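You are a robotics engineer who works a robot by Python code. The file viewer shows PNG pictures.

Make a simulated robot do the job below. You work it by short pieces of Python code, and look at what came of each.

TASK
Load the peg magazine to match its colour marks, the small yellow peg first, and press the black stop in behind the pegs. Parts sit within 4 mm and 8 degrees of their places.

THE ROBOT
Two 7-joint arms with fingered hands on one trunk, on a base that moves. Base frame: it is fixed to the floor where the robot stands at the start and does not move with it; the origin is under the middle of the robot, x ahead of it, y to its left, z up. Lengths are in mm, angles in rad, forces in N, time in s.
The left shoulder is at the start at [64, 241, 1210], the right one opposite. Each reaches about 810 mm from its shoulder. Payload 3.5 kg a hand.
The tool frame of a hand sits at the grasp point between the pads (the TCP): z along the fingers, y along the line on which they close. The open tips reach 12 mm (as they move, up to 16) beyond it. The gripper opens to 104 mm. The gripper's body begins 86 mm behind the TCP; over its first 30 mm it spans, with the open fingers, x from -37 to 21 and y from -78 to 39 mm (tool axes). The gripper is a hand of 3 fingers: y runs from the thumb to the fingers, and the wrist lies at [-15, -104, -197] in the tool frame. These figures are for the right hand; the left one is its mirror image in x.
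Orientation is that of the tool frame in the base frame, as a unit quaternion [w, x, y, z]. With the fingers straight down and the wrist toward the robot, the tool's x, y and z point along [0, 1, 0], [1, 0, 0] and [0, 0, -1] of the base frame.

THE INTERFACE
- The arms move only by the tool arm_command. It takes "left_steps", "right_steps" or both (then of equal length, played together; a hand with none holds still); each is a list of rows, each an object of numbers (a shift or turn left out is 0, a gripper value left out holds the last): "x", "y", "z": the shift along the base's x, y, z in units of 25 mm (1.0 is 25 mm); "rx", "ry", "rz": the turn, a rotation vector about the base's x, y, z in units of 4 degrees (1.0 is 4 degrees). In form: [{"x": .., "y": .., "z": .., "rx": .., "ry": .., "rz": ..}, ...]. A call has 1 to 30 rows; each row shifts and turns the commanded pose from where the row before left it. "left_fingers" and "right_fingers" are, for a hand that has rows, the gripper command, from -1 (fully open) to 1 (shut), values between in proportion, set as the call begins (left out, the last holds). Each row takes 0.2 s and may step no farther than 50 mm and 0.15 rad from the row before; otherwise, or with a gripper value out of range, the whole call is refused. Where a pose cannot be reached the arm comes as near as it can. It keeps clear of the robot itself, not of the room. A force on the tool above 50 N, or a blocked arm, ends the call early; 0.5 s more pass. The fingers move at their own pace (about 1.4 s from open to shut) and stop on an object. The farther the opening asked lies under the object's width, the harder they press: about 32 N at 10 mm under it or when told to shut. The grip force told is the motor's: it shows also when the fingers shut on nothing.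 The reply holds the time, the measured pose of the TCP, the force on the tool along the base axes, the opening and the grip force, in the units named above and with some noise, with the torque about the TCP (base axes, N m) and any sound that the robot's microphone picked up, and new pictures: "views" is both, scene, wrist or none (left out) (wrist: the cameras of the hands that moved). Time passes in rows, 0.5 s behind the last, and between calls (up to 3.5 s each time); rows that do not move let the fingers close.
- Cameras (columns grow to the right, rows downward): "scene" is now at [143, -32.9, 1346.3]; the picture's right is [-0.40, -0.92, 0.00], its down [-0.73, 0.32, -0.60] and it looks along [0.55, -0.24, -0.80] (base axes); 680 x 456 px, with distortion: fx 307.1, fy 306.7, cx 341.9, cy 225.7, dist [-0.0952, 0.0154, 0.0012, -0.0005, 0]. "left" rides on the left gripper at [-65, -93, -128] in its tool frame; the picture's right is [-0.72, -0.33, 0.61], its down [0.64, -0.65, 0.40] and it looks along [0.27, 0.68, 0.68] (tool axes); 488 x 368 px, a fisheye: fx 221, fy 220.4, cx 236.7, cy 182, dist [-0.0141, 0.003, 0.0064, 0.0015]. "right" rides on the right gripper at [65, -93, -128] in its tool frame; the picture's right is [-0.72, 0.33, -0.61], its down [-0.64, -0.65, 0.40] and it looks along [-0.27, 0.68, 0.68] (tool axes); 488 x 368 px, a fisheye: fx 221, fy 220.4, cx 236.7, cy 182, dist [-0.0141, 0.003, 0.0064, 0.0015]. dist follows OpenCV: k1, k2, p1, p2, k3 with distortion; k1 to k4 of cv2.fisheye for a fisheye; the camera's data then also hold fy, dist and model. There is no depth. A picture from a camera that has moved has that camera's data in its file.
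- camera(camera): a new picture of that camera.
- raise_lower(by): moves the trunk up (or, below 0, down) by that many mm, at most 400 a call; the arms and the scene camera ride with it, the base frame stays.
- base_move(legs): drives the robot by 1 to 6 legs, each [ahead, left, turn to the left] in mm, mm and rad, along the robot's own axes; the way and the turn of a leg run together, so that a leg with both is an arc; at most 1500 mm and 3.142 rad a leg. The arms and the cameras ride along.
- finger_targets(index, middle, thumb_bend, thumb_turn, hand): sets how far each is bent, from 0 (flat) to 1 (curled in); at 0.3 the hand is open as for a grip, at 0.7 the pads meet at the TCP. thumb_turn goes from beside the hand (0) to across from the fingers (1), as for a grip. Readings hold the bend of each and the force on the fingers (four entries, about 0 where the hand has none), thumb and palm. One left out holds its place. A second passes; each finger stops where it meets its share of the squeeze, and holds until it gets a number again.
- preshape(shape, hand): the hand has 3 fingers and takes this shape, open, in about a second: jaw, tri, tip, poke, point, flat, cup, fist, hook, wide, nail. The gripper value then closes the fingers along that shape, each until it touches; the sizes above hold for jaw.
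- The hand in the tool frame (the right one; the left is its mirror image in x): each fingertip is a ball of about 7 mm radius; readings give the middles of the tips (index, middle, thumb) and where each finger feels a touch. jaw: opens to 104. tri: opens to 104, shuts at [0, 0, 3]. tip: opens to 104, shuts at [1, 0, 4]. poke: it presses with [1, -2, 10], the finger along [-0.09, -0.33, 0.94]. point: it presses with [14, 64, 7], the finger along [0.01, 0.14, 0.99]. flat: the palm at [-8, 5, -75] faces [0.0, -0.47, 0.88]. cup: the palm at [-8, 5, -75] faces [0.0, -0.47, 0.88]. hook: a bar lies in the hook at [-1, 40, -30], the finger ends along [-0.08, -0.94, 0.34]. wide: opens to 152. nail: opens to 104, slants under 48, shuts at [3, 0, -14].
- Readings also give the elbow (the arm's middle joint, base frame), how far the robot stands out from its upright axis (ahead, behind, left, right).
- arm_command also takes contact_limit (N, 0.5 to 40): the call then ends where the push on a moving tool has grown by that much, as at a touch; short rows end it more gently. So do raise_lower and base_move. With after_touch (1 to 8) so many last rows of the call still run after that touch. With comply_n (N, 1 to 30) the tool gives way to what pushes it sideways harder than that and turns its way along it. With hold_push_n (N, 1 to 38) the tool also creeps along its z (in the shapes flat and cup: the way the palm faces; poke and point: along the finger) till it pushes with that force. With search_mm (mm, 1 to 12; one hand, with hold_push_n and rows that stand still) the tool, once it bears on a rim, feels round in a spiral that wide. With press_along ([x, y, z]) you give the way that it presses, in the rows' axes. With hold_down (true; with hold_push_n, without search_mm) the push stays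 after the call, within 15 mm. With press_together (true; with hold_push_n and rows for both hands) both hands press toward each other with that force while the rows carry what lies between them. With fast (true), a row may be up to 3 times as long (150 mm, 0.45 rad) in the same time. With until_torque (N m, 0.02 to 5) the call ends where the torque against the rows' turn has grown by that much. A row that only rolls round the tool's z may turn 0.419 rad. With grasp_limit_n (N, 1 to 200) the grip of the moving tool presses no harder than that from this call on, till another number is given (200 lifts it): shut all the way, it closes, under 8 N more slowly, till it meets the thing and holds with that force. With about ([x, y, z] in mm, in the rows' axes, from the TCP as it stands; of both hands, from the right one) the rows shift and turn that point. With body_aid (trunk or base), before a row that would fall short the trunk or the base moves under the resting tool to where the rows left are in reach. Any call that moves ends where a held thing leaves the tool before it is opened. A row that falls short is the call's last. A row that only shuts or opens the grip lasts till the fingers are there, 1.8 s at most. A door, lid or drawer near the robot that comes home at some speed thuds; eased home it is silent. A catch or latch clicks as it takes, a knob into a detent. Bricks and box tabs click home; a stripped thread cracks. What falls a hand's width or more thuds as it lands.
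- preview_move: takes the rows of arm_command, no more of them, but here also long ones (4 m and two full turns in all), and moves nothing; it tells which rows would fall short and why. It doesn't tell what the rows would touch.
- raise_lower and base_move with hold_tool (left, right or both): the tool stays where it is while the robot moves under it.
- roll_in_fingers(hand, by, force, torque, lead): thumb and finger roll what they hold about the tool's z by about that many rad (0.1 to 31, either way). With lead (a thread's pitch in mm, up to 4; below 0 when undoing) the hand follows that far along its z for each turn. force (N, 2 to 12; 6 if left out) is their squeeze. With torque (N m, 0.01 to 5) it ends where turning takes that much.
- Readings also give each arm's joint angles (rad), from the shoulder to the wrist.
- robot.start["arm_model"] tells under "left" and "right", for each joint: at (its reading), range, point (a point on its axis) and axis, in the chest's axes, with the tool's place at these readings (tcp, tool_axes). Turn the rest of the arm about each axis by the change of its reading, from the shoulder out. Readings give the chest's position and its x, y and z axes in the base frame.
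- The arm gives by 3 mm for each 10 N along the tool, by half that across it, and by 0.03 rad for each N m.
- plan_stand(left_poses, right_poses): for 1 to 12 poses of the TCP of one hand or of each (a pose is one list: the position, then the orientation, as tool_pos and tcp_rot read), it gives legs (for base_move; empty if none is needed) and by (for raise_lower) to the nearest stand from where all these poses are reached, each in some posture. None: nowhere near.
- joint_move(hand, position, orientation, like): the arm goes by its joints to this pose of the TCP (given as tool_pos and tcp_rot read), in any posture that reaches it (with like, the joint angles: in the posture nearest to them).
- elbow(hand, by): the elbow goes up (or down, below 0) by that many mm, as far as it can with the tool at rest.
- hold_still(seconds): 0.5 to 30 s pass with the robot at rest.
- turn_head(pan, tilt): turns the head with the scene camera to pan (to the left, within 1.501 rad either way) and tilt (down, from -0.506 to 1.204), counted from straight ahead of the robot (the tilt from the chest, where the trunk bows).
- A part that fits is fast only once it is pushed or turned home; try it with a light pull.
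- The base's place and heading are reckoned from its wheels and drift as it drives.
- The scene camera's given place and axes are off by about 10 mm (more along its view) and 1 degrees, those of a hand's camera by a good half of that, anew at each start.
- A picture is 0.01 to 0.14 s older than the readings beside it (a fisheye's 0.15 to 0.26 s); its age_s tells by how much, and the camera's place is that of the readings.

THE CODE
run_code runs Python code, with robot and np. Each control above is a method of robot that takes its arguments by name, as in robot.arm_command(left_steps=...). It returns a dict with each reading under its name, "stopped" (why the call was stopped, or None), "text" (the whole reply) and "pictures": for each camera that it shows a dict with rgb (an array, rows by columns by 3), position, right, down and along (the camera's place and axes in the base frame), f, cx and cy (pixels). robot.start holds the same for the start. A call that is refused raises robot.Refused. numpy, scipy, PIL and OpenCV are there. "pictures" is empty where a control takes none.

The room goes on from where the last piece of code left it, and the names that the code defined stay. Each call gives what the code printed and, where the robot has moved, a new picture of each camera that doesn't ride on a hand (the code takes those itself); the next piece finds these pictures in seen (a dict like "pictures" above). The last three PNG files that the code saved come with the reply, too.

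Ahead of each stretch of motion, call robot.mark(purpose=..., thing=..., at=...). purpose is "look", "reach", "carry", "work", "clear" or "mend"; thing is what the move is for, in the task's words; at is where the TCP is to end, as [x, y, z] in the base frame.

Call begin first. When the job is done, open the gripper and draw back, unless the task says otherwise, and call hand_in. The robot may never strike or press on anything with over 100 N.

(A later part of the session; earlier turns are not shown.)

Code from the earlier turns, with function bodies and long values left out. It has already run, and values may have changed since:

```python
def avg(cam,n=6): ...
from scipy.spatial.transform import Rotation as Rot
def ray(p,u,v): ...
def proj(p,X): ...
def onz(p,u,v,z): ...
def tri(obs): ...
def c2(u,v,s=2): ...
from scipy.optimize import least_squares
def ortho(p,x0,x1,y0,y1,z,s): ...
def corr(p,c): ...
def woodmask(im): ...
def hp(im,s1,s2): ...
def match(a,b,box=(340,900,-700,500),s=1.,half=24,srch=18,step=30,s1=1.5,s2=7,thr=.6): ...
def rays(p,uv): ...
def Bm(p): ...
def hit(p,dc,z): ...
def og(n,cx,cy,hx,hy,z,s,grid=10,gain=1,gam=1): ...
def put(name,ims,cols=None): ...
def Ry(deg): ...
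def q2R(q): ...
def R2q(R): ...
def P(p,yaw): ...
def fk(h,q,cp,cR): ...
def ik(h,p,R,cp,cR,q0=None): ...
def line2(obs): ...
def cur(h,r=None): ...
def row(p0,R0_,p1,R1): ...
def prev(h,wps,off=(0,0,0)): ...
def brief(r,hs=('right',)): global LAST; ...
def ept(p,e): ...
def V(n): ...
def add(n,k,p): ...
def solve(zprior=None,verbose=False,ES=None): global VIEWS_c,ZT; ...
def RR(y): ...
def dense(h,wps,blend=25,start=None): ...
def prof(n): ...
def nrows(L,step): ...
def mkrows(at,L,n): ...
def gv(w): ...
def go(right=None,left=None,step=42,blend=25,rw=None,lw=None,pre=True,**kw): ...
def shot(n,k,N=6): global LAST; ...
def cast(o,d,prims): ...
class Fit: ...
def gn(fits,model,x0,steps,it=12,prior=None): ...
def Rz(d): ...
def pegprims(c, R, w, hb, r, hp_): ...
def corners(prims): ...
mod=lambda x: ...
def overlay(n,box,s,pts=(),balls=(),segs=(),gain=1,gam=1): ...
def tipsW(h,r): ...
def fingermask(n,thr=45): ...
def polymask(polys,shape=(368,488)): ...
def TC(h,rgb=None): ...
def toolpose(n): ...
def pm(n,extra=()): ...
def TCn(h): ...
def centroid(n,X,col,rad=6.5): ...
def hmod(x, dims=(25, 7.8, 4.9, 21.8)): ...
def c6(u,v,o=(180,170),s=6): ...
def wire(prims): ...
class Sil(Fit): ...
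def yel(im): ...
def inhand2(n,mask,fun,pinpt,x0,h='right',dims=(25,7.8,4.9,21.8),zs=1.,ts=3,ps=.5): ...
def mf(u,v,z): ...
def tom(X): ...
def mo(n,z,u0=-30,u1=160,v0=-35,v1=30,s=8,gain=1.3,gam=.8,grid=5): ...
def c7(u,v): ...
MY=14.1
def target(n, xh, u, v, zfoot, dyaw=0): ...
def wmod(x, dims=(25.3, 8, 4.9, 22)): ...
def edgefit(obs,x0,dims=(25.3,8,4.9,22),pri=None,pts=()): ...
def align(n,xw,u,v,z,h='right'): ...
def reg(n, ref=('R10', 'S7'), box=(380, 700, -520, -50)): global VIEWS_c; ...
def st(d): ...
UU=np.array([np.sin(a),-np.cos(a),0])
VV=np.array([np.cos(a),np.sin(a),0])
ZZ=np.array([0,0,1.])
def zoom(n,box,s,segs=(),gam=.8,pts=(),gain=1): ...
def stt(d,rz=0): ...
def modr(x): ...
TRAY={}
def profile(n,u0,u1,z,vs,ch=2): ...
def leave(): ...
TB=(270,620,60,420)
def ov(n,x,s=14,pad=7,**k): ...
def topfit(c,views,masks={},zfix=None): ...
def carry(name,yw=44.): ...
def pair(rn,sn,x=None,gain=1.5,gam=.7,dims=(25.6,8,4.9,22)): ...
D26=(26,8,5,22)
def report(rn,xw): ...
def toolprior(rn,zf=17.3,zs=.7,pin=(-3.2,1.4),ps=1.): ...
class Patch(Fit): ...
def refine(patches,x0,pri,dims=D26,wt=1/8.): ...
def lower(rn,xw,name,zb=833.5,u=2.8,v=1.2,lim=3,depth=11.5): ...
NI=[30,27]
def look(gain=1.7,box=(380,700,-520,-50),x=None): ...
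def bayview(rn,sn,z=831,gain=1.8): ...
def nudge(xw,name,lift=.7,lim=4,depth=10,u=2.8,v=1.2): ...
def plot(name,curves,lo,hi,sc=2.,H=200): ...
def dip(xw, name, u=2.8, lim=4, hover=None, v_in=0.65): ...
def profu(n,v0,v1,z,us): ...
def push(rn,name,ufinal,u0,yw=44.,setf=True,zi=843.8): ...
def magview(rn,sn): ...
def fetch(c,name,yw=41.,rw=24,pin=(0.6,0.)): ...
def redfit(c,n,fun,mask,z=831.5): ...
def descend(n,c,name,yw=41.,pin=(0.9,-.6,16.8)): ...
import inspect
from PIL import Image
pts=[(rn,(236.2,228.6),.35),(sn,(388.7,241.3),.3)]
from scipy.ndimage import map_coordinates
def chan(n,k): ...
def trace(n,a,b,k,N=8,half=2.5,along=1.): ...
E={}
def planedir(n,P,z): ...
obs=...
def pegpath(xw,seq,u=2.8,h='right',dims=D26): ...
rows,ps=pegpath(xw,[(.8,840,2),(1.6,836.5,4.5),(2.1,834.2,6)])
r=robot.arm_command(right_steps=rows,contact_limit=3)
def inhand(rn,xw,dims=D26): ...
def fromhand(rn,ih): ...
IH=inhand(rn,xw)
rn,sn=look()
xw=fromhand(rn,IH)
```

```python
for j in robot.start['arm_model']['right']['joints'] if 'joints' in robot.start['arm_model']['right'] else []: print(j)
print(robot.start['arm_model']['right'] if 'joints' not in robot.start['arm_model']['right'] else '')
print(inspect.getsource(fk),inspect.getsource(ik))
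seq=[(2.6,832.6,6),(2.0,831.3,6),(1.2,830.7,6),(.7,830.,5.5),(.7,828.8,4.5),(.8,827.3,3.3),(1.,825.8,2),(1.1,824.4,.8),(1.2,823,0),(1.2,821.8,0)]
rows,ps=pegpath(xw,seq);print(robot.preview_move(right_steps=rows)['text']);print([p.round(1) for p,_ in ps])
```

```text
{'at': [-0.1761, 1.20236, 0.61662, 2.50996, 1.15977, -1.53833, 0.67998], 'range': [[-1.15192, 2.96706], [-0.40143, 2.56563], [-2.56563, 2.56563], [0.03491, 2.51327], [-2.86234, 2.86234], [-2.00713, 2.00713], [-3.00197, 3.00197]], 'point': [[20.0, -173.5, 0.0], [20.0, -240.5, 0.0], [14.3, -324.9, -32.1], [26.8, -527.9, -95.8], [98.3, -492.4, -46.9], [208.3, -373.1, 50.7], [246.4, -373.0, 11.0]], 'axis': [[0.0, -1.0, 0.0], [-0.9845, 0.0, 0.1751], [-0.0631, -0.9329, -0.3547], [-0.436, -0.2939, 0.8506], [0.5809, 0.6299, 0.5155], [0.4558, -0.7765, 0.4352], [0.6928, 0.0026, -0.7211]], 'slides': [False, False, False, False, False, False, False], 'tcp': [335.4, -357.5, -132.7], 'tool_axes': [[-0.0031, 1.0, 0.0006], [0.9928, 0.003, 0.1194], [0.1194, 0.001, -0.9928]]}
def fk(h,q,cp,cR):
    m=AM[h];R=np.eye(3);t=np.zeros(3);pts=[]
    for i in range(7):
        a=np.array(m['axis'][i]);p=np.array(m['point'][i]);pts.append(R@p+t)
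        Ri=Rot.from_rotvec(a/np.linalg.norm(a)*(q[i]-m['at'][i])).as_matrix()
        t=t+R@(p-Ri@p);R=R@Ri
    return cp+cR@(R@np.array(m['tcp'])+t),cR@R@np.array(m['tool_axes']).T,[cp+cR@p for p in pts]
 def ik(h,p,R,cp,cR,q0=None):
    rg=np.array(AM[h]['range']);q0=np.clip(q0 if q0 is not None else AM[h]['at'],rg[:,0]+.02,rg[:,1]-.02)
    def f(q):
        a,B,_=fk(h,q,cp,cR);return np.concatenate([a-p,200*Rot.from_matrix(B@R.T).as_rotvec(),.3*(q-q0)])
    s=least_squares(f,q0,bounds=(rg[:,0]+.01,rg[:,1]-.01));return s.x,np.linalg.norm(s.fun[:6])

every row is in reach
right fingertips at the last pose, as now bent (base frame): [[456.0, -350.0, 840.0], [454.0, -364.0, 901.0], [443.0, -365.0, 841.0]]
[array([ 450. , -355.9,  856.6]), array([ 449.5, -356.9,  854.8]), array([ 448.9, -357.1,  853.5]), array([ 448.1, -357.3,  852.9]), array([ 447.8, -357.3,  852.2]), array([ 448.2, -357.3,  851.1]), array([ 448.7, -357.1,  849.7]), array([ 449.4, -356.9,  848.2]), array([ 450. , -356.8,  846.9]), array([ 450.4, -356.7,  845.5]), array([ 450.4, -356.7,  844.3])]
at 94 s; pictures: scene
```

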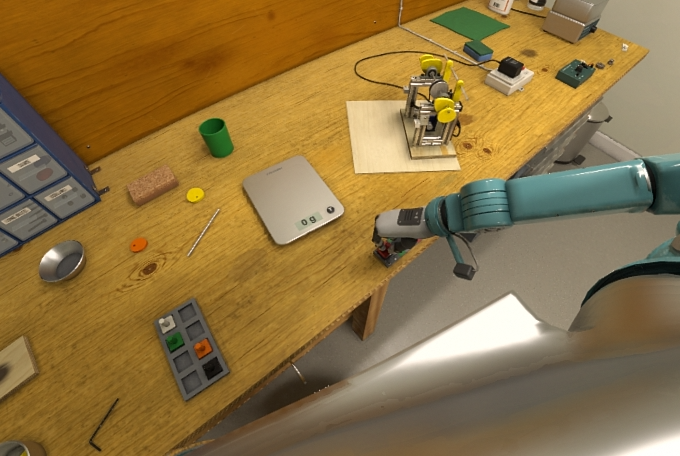

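```python
seq=[(2.6,832.6,6),(2.1,831.1,6),(1.2,830.5,6),(.55,830.1,6),(.5,829.,5),(.65,827.5,3.6),(.9,826.,2.2),(1.1,824.6,.9),(1.2,823.3,0),(1.2,822.2,0)]
rows,ps=pegpath(xw,seq)
robot.mark(purpose='carry',thing='red peg',at=[float(a) for a in ps[-2][0]])
r=robot.arm_command(right_steps=rows,contact_limit=3.5);brief(r)
rn,sn=look();xw=fromhand(rn,IH);print(xw);report(rn,xw);pair(rn,sn,xw,dims=D26)
```

```text
t 96.5 stopped: stopped in row 10 (right hand): the force on the tool changed by as much as was asked; the commanded pose now lies on the row's line, as far along as the tool got
right [ 448.4 -357.1  845.5] yaw 46.47 z [ 0.027 -0.009 -1.   ] F [-2.0, -0.7, 0.5] T [-0.01, 0.02, -0.02] w 0.1 gf 9.2 
  tips [[2.0, 3.2, 3.3], [-7.4, -2.5, -57.0], [0.4, -7.2, 3.0]] ff [0.0, 0.1, 0.0, 0.0, 0.1, 0.0] q [0.698, 1.274, -1.333, 2.157, 0.693, -0.536, 0.328] elbow [226.8, -636.3, 1164.1]
  > right joints allow a turn about the tool's z of: [1.745, -0.175]
  > stopped in row 10 (right hand): the force on the tool changed by as much as was asked; the commanded pose now lies on the row's line, as far along as the tool got
reg R46 221 [-0.753  0.961  0.661 -0.    -0.002 -0.001] 0.09
reg S35 260 [ 0.226 -0.365 -0.167 -0.001  0.001 -0.   ] 0.06
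R46 S35 tool [  1.476  -1.478 845.826] [array([ -1.9,   0.2, 842.5]), array([  8.2,  -1. , 903. ]), array([  5. ,  -7.7, 842.7])]
[  3.224  -0.128 830.668  -0.042   0.121  -0.214]
foot top in tool [-1.823  0.013 15.209] pin at z=3 [-2.074  0.167  3.004] bottom centre [  3.254  -0.111 822.668]
at 96 s; pictures: scene, a.png
```

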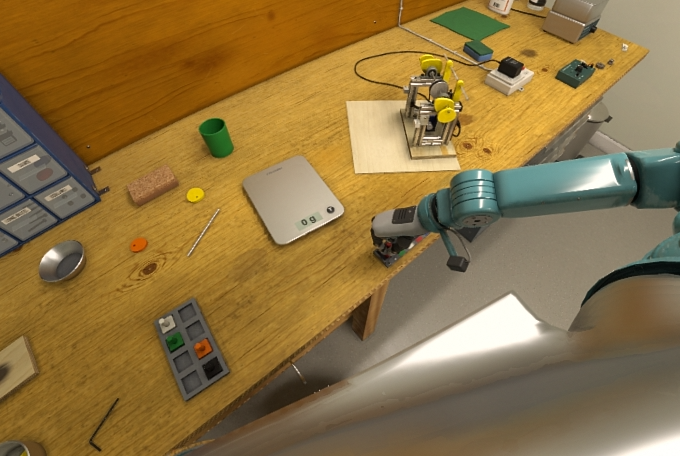

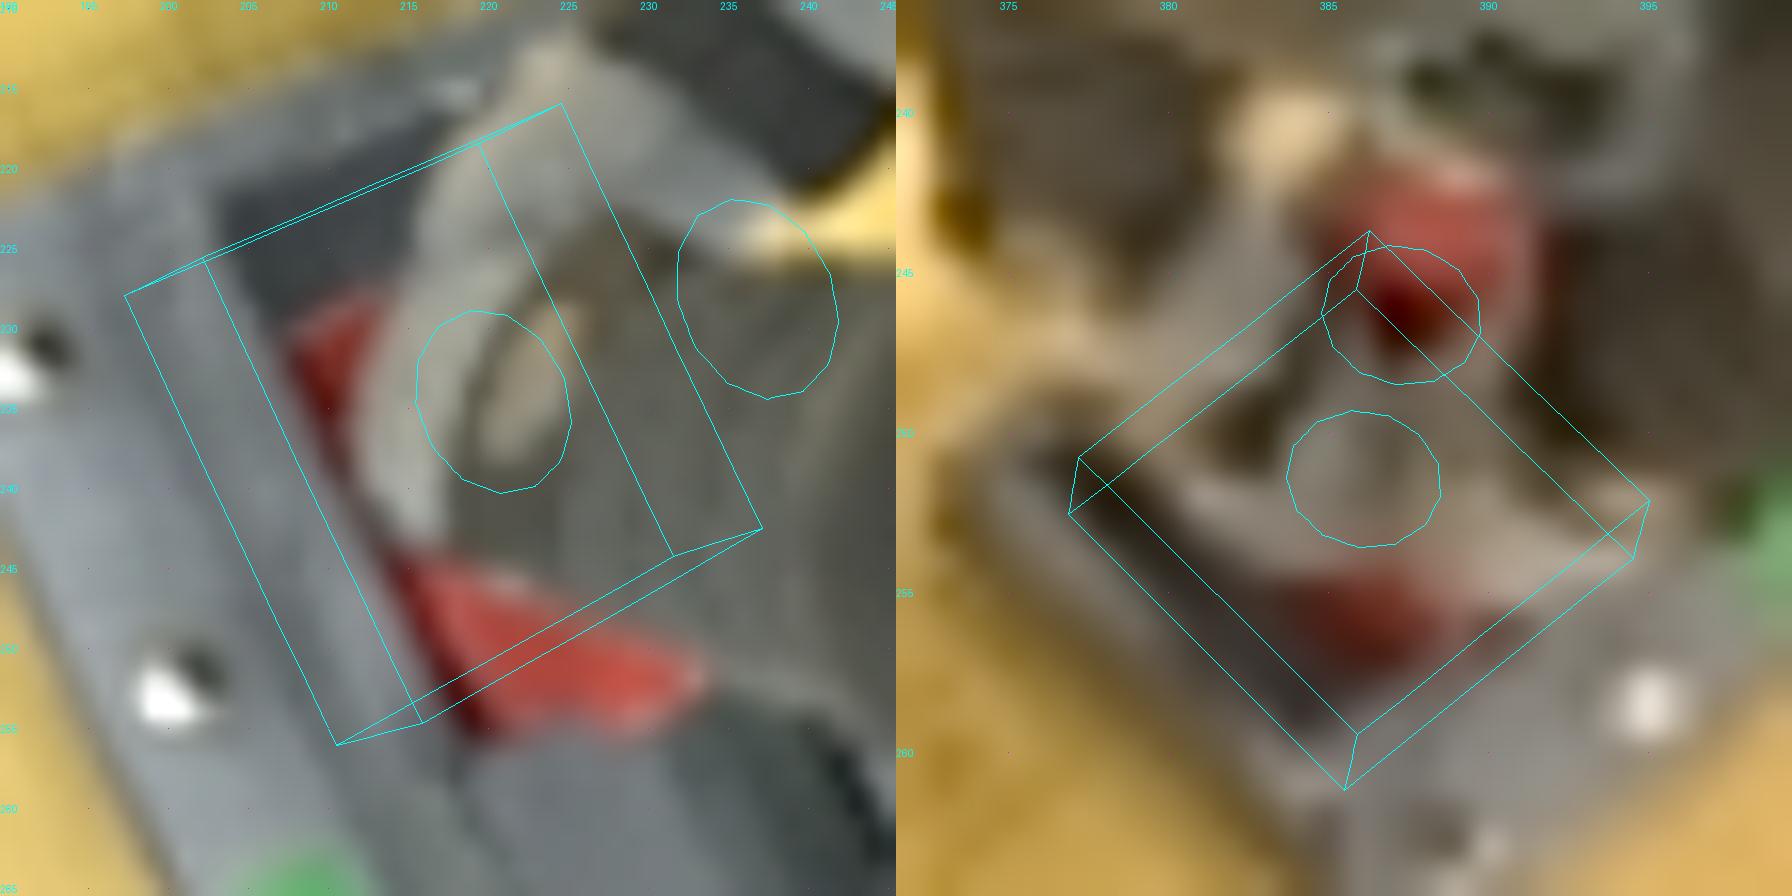

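```python
xs=np.array([8.5,1.25,831.8,0,0,0]);pair(rn,sn,xs,dims=D26);bayview(rn,sn,831.5)
put('b.png',[zoom(rn,(185,200,265,280),11,wire(wmod(xs,D26)),gain=1.6,gam=.7),zoom(rn,(185,200,265,280),11,gain=1.6,gam=.7)])
```

```text
at 96 s; pictures: a.png, c.png, b.png
```

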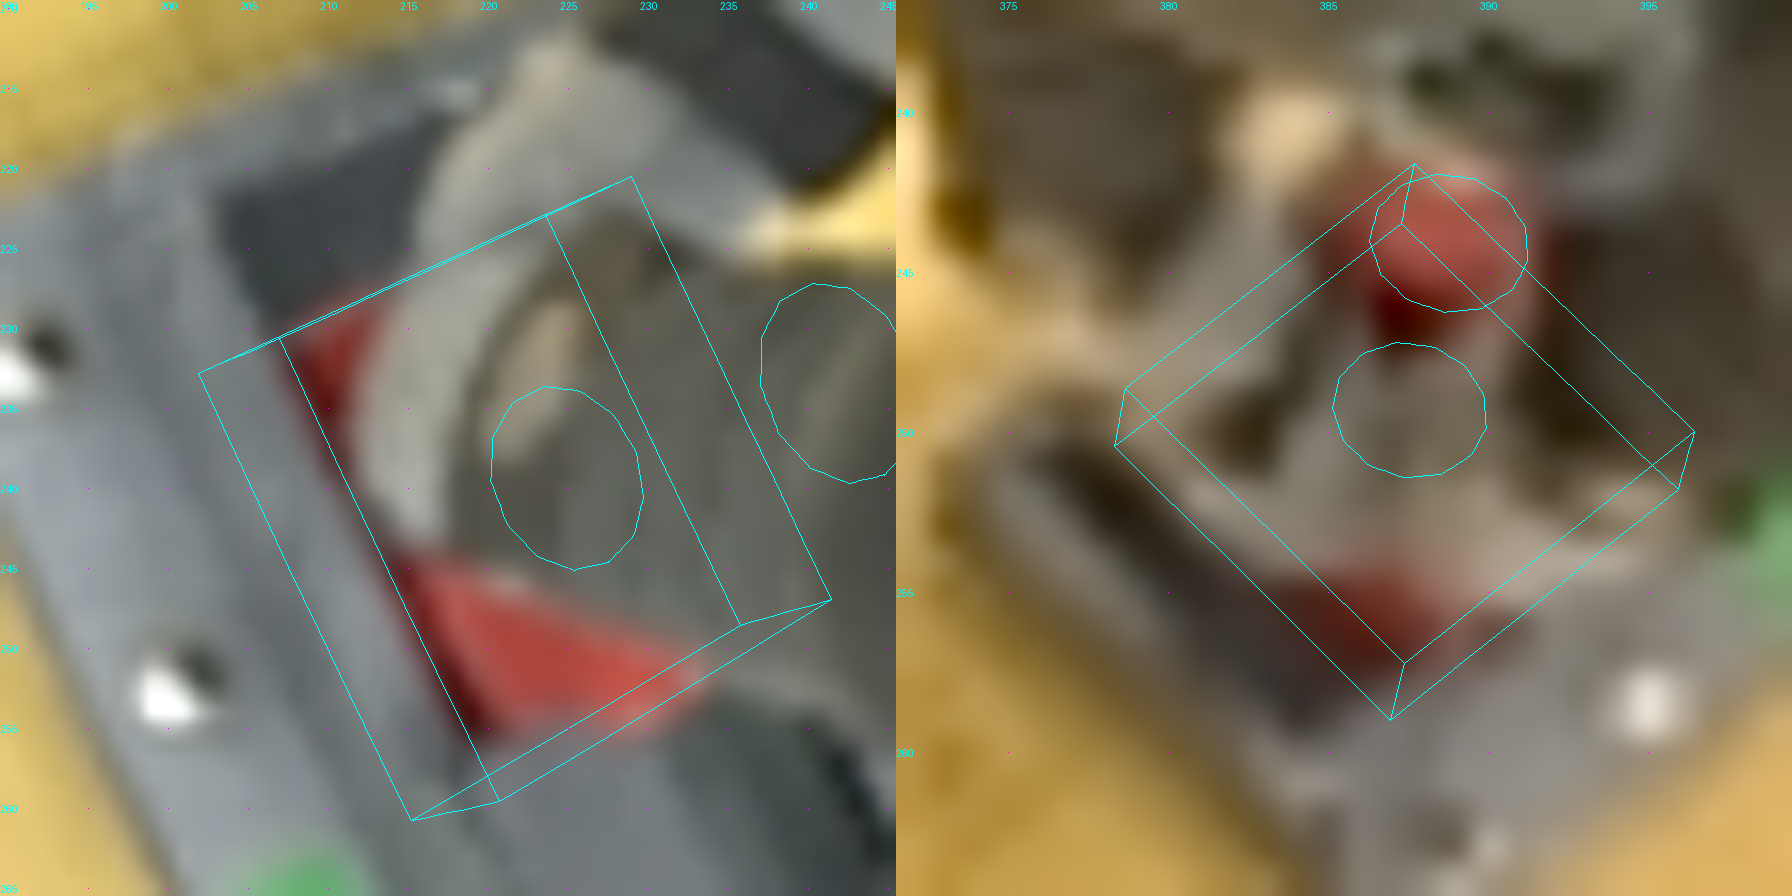

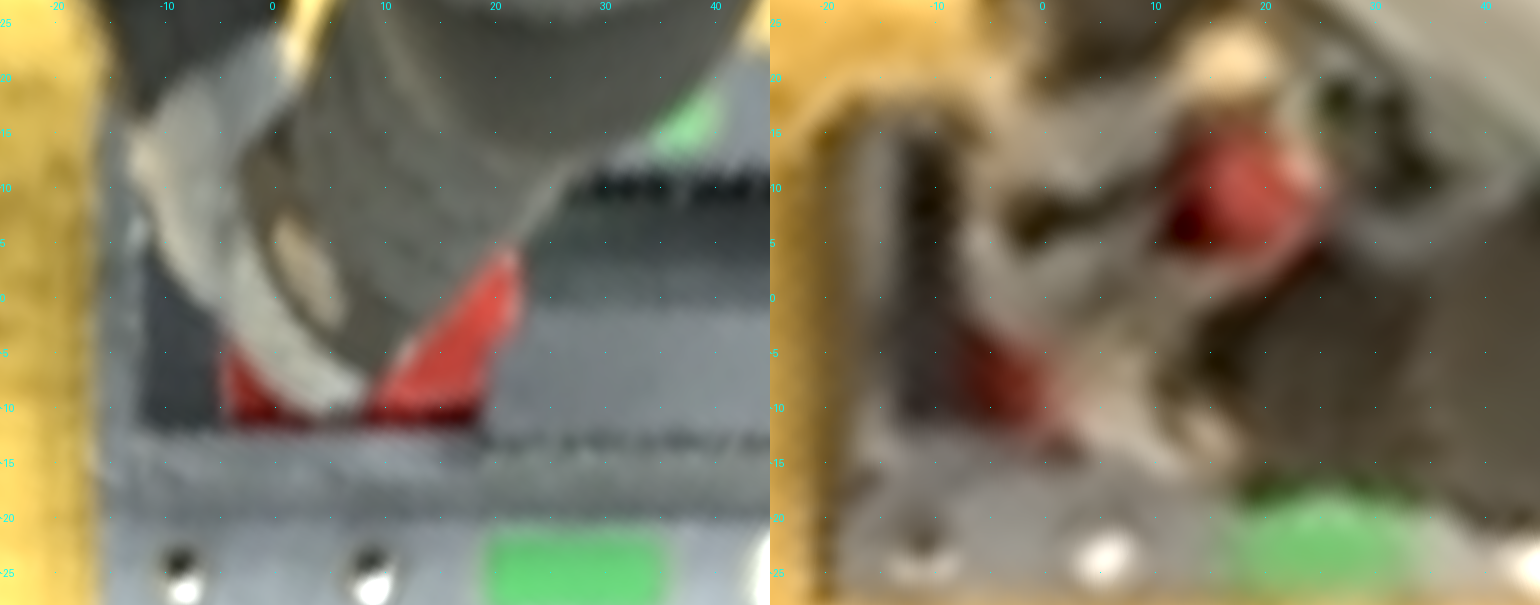

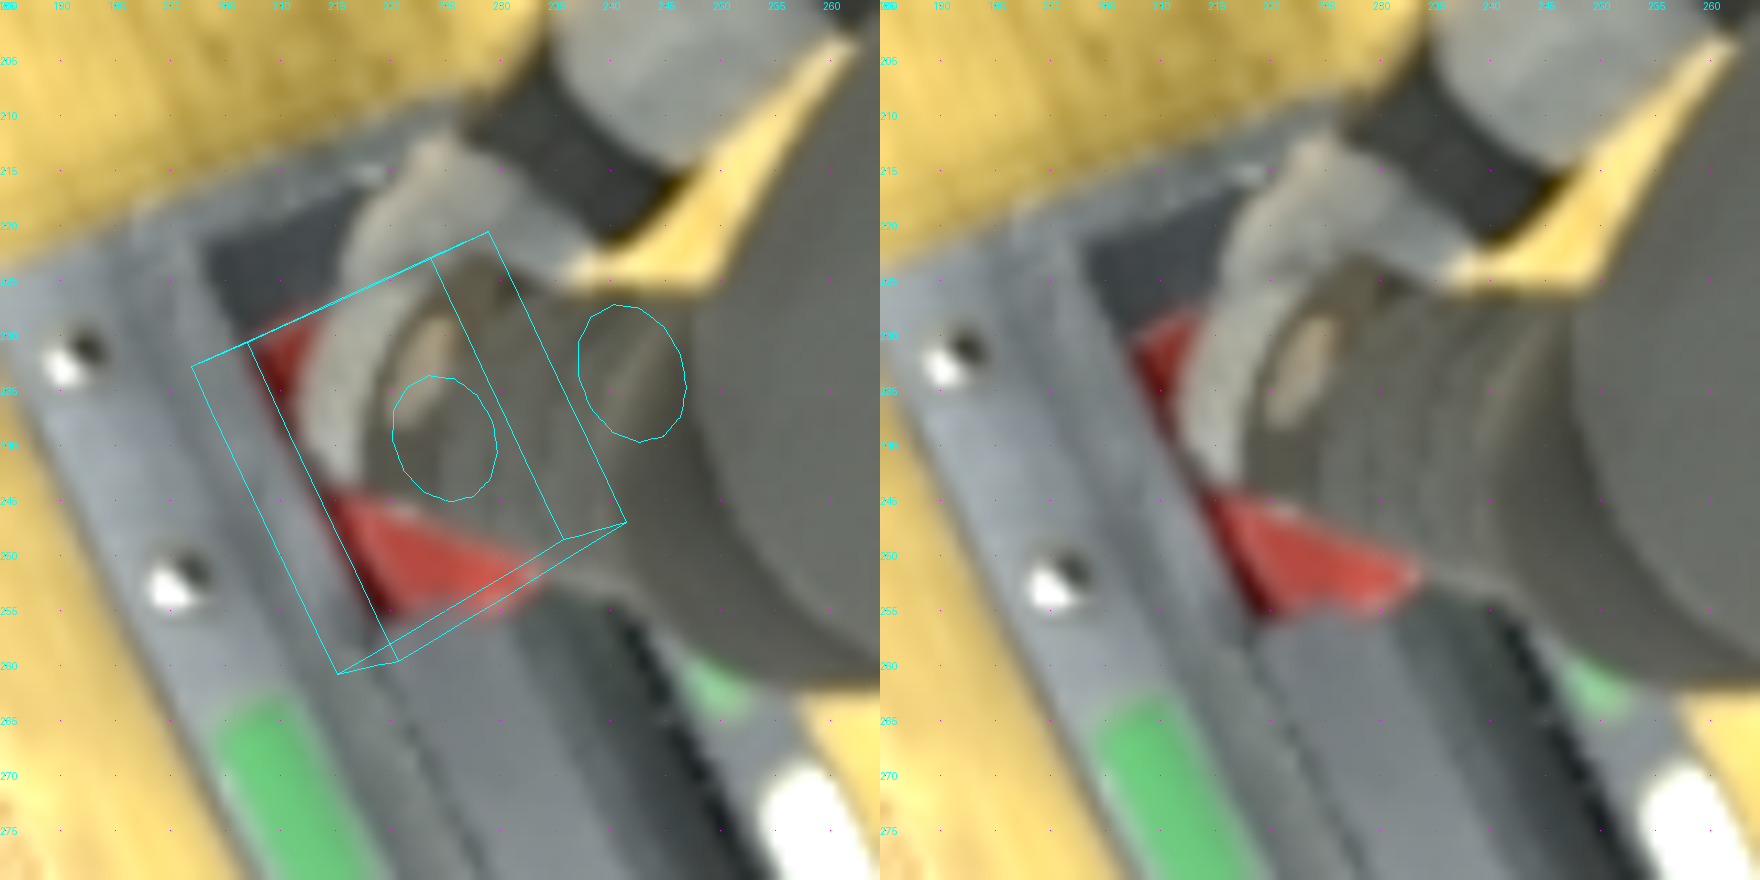

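```python
pc,Rc=toolpose(rn);OFF=pc-cur('right')[0];print(OFF)
robot.mark(purpose='work',thing='red peg',at=[float(a) for a in mf(77,0,847)])
p,R=cur('right');r=robot.arm_command(right_steps=[row(p,R,p-2.5*UU+.6*VV+1.6*ZZ,Ry(45.5))]);brief(r)
r=robot.finger_targets(index=0.72,thumb_bend=0.46,hand='right');brief(r)
rn,sn=look();bayview(rn,sn,831.5)
```

```text
[ 1.526 -0.192  0.326]
t 97.2 stopped: None
right [ 450.  -352.1  848.1] yaw 45.59 z [ 0.002  0.006 -1.   ] F [-0.3, -0.9, 0.7] T [0.01, 0.0, 0.0] w 0.1 gf 9.9 
  tips [[1.8, 3.3, 3.2], [-7.9, -1.9, -58.7], [-0.7, -5.9, 3.4]] ff [0.0, 0.0, 0.0, 0.0, 0.0, 0.0] q [0.712, 1.265, -1.332, 2.154, 0.735, -0.553, 0.33] elbow [228.4, -633.3, 1165.0]
  > right joints allow a turn about the tool's z of: [1.745, -0.175]
t 98.4 stopped: None
right [ 449.8 -352.3  848.1] yaw 45.59 z [ 0.002  0.006 -1.   ] F [-0.8, -0.5, 0.5] T [0.02, -0.01, -0.01] w 28.4 gf 0.0 
  tips [[5.9, 10.3, 6.5], [-7.9, -1.9, -58.7], [-4.0, -31.2, 3.6]] ff [0.0, 0.1, 0.0, 0.0, 0.0, 0.0] q [0.712, 1.265, -1.332, 2.154, 0.735, -0.553, 0.33] elbow [225.9, -635.3, 1163.6]
  > left_mean force: [0.01, -0.08, 0.24]
  > right_mean force: [-0.06, -0.15, 0.05]
reg R47 221 [-0.122  1.373  0.286  0.001  0.001  0.   ] 0.11
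reg S36 256 [ 0.182 -0.415 -0.242 -0.001  0.001 -0.   ] 0.05
R47 S36 tool [ -1.306   0.261 847.508] [array([-11.7,   6. , 841.1]), array([  6.6,   2.6, 906.2]), array([ 18.3, -24.3, 843.8])]
at 98 s; pictures: scene, c.png
```

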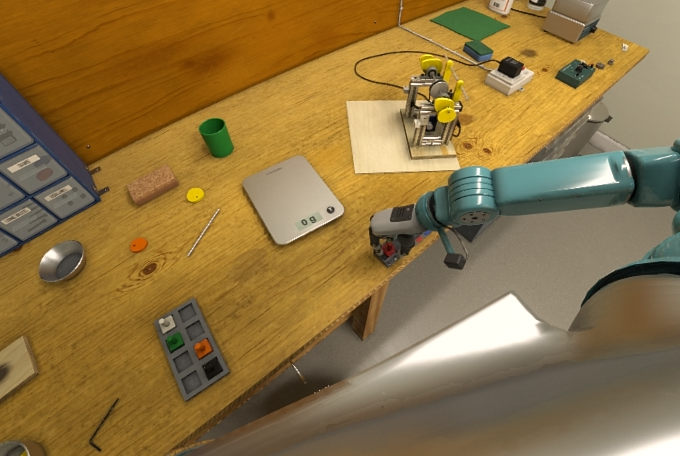

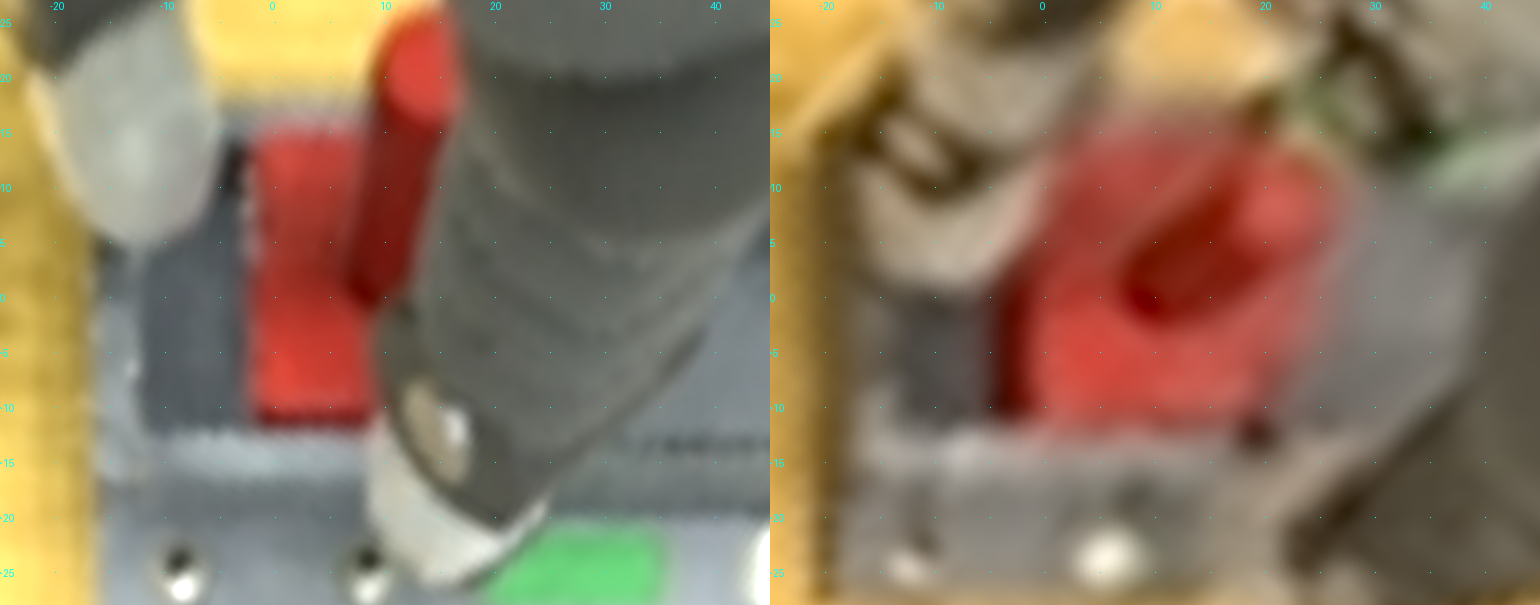

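```python
push(rn,'red peg',82.3,10.,yw=45.5,setf=False)
rn,sn=look(box=(420,750,-600,-150));magview(rn,sn)
```

```text
rows 1
t 99.2 stopped: None
right [ 448.  -363.5  849.8] yaw 45.48 z [-0.004 -0.005 -1.   ] F [0.4, 0.5, 0.3] T [-0.02, 0.03, 0.04] w 35.6 gf 0.1 
  tips [[5.9, 10.3, 6.5], [-7.9, -1.9, -58.7], [-5.4, -38.6, 2.8]] ff [0.0, 0.0, 0.1, 0.0, 0.0, 0.0] q [0.721, 1.297, -1.337, 2.157, 0.77, -0.539, 0.298] elbow [223.5, -640.2, 1173.4]
  > right joints allow a turn about the tool's z of: [1.745, 0.0]
t 103.4 stopped: stopped in row 18 (right hand): the force on the tool changed by as much as was asked; the commanded pose now lies on the row's line, as far along as the tool got
right [ 466.2 -439.1  848.9] yaw 45.48 z [-0.004 -0.005 -1.   ] F [-0.5, 1.6, -0.1] T [0.01, 0.03, 0.01] w 37.3 gf 1.6 
  tips [[7.3, 12.0, 5.0], [-7.9, -1.9, -58.7], [-5.1, -38.4, 3.3]] ff [2.0, 0.0, 0.0, 0.0, 0.0, 0.0] q [0.805, 1.407, -1.393, 1.981, 1.311, -0.396, -0.248] elbow [205.8, -651.0, 1200.0]
  > right_touch: [[1.4, 9.7, 5.7], -, -]
  > right joints allow a turn about the tool's z of: [0.0, 0.0]
  > stopped in row 18 (right hand): the force on the tool changed by as much as was asked; the commanded pose now lies on the row's line, as far along as the tool got
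reg R48 104 [ 0.093  1.364  1.26   0.    -0.001  0.001] 0.09
reg S37 268 [ 0.236 -0.307 -0.226 -0.001  0.001 -0.   ] 0.05
R48 S37 tool [ 84.737  -4.053 849.263] [array([ 72.3,   2.3, 844.2]), array([ 92.4,  -1.2, 908. ]), array([109.1, -34.2, 846.2])]
at 103 s; pictures: scene, c.png
```

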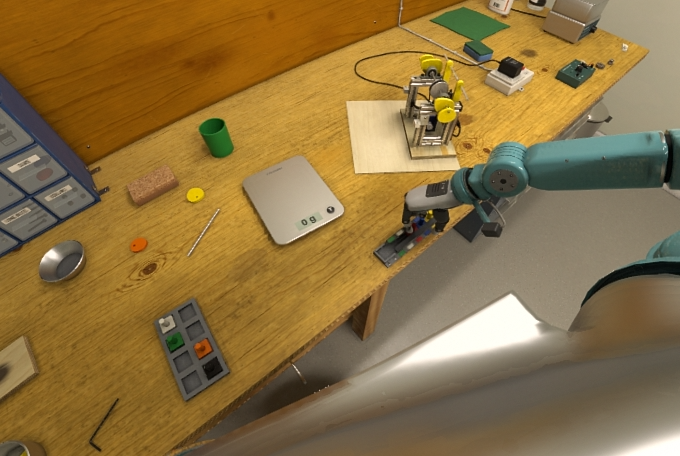

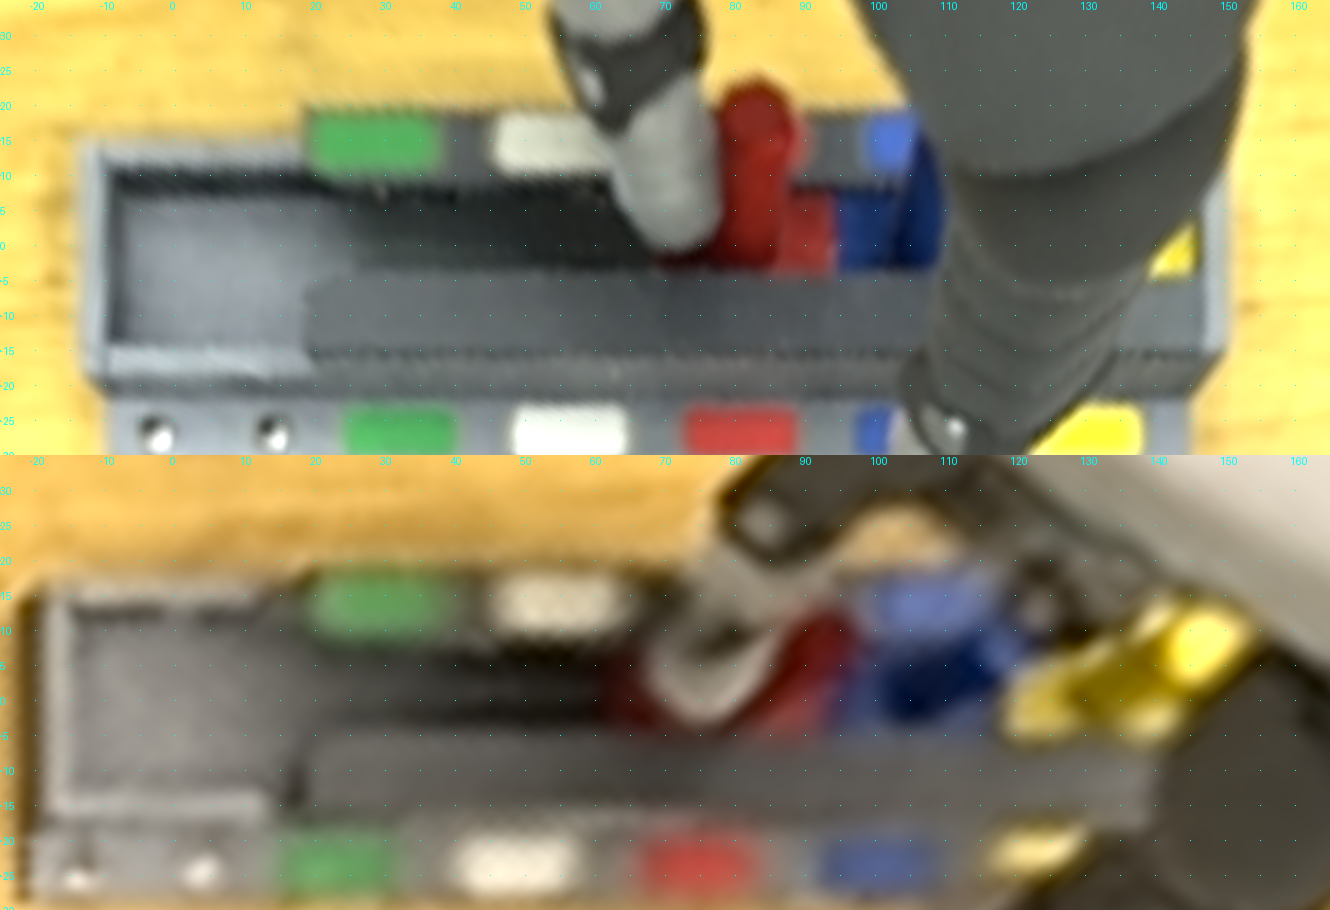

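```python
TRAY['w'][2]=831.3;TRAY['g'][2]=831.3
def fetch2(c,name,yw=41.,rw=24,pin=(1.5,-.5),sh=(1.0,.8)):
    x=TRAY[c];tg=np.array([x[0]+sh[0],x[1]+sh[1],869.])-Ry(yw)@[pin[0],pin[1],0];p,R=cur('right');q=p-5*UU+2*ZZ
    opts=[[(q-8*UU+34*ZZ,R),([470,-200,900],40),(tg+[20,-40,22],yw),(tg,yw)],[(q-8*UU+34*ZZ,R),([490,-180,900],44),(tg+[45,-30,22],yw),(tg,yw)],[(q-8*UU+34*ZZ,R),([480,-200,900],55),(tg+[40,-45,22],yw+20),(tg,yw)]]
    for w in opts:
        at,L=dense('right',w,22,start=(q,R));rows=[st(q-p)]+mkrows(at,L,nrows(L,44));t=robot.preview_move(right_steps=rows)['text'];print(t.split('\n')[0])
        if 'fall short' not in t: break
    else: raise RuntimeError
    robot.mark(purpose='reach',thing=name,at=[float(a) for a in tg])
    r=robot.arm_command(right_steps=rows,right_fingers=gv(rw));brief(r)
fetch2('w','white peg')
rn='R%d'%NI[0];NI[0]+=1;shot(rn,'right');reg(rn,ref=('R40','S7'),box=TB)
pc,Rc=toolpose(rn);print(rn,pc,'pin in tool',Rc.T@(TRAY['w'][:3]-pc))
put('a.png',[ov(rn,TRAY['w'],gain=1.1),ov(rn,TRAY['g'],gain=1.4)])
Image.fromarray(np.clip(V(rn)['rgb'],0,255).astype(np.uint8)).resize((976,736),Image.BICUBIC).save('b.png')
```

```text
every row is in reach
t 107.0 stopped: None
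right [495.5  88.4 870.6] yaw 41.07 z [ 0.003  0.003 -1.   ] F [-0.4, 0.6, 0.4] T [-0.01, 0.03, 0.01] w 23.4 gf 0.1 
  tips [[-0.1, 18.6, 4.0], [-8.9, -3.9, -46.1], [0.6, -21.3, 3.5]] ff [0.0, 0.1, 0.1, 0.1, 0.0, 0.1] q [1.0, -0.201, -1.513, 1.325, 0.408, -1.141, 0.887] elbow [384.7, -266.9, 1079.7]
  > right joints allow a turn about the tool's z of: [0.524, -1.222]
reg R49 228 [-0.195 -1.103 -2.131  0.    -0.001  0.001] 0.12
R49 [495.553  89.433 871.018] pin in tool [ 0.001 -3.893 39.707]
at 107 s; pictures: scene, a.png, b.png
```

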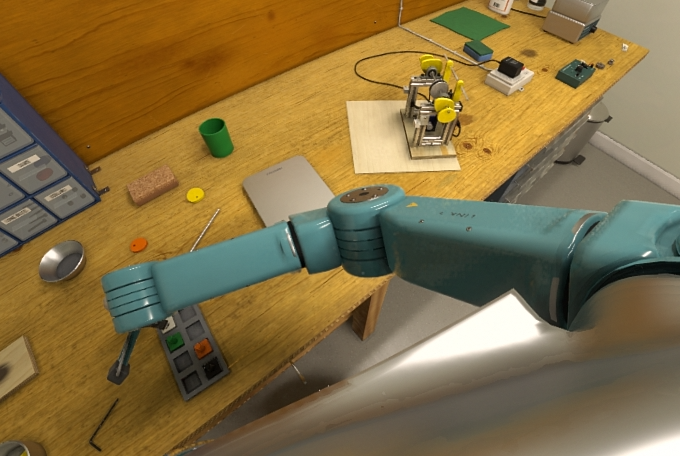

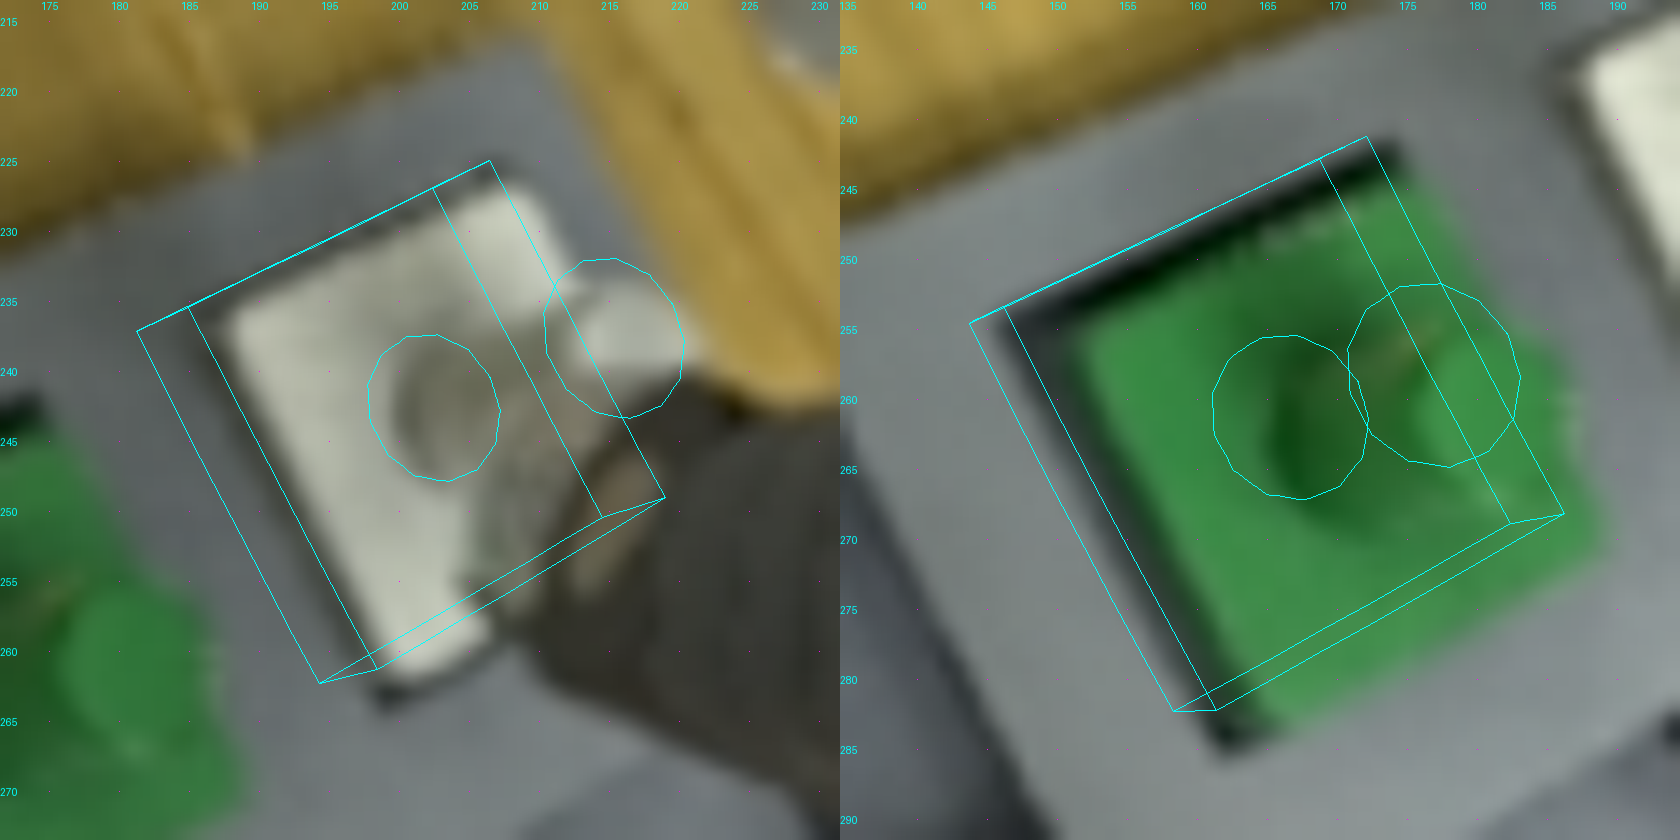

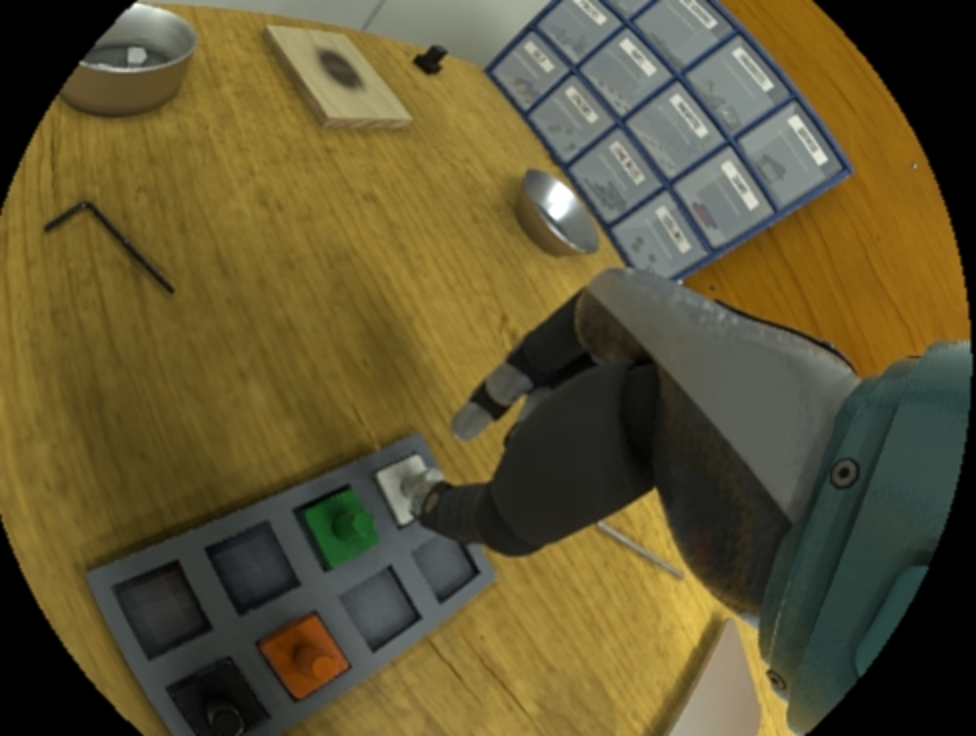

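```python
def lineint(A,B):
    def L(P):
        c=P.mean(0);d=np.linalg.svd(P-c)[2][0];return c,d
    c,d=L(A);e,f=L(B);t=np.linalg.solve(np.array([d,-f]).T,e-c);return c+t[0]*d
gE=[trace(rn,(153,254),(172,245),'G',6),trace(rn,(175.5,246),(179,252.5),'G',3),trace(rn,(187,272.3),(168,283.2),'G',6),trace(rn,(164,281.5),(152.3,258),'G',6)]
wE=[trace(rn,(190,235.3),(206,227.2),'Y',6,half=2),trace(rn,(209.3,228),(211.3,232),'Y',3,half=2,along=.5),trace(rn,(205,260),(202,261.7),'Y',3,half=2,along=.5),trace(rn,(198.6,260),(188.8,239),'Y',6,half=2)]
for nm,EE in (('g',gE),('w',wE)):
  for z in (829,831.3):
    X=[np.array([onz(V(rn),*p,z)[:2] for p in e]) for e in EE]
    ang=[np.degrees(np.arctan2(*np.linalg.svd(x-x.mean(0))[2][0][::-1])) for x in X];ang=[(a+45)%90-45 for a in ang];a=np.radians((ang[0]+ang[3])/2);ex=np.array([np.cos(a),np.sin(a)]);ey=np.array([-ex[1],ex[0]])
    y1,x1,y0,x0=X[0].mean(0)@ey,X[1].mean(0)@ex,X[2].mean(0)@ey,X[3].mean(0)@ex
    print(nm,z,np.round(ang,1),'size',round(x1-x0,2),round(y1-y0,2),'centre',ex*(x0+x1)/2+ey*(y0+y1)/2)
print('pin tops',onz(V(rn),217,238.3,853.3),onz(V(rn),181.3,261,853.3))
xw_=[495,86,831.3,11];
put('a.png',[ov('S37',TRAY['w'],s=30,gain=1.),ov('S37',TRAY['g'],s=30,gain=1.2)])
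put('b.png',[ov('S7',TRAY['w'],s=30,gain=1.),ov('S7',TRAY['g'],s=30,gain=1.2)])
```

```text
g 829 [10.9 13.6 10.4  9.4] size 25.98 26.59 centre [457.271  76.935]
g 831.3 [10.9 13.6 10.4  9.4] size 25.64 26.25 centre [456.334  76.958]
w 829 [ 9.3 13.6  9.3  9.5] size 26.35 26.47 centre [495.881  85.412]
w 831.3 [ 9.3 13.6  9.3  9.5] size 26.01 26.12 centre [494.44   85.324]
pin tops [494.054  86.002 853.3  ] [456.241  76.761 853.3  ]
at 107 s; pictures: a.png, b.png
```

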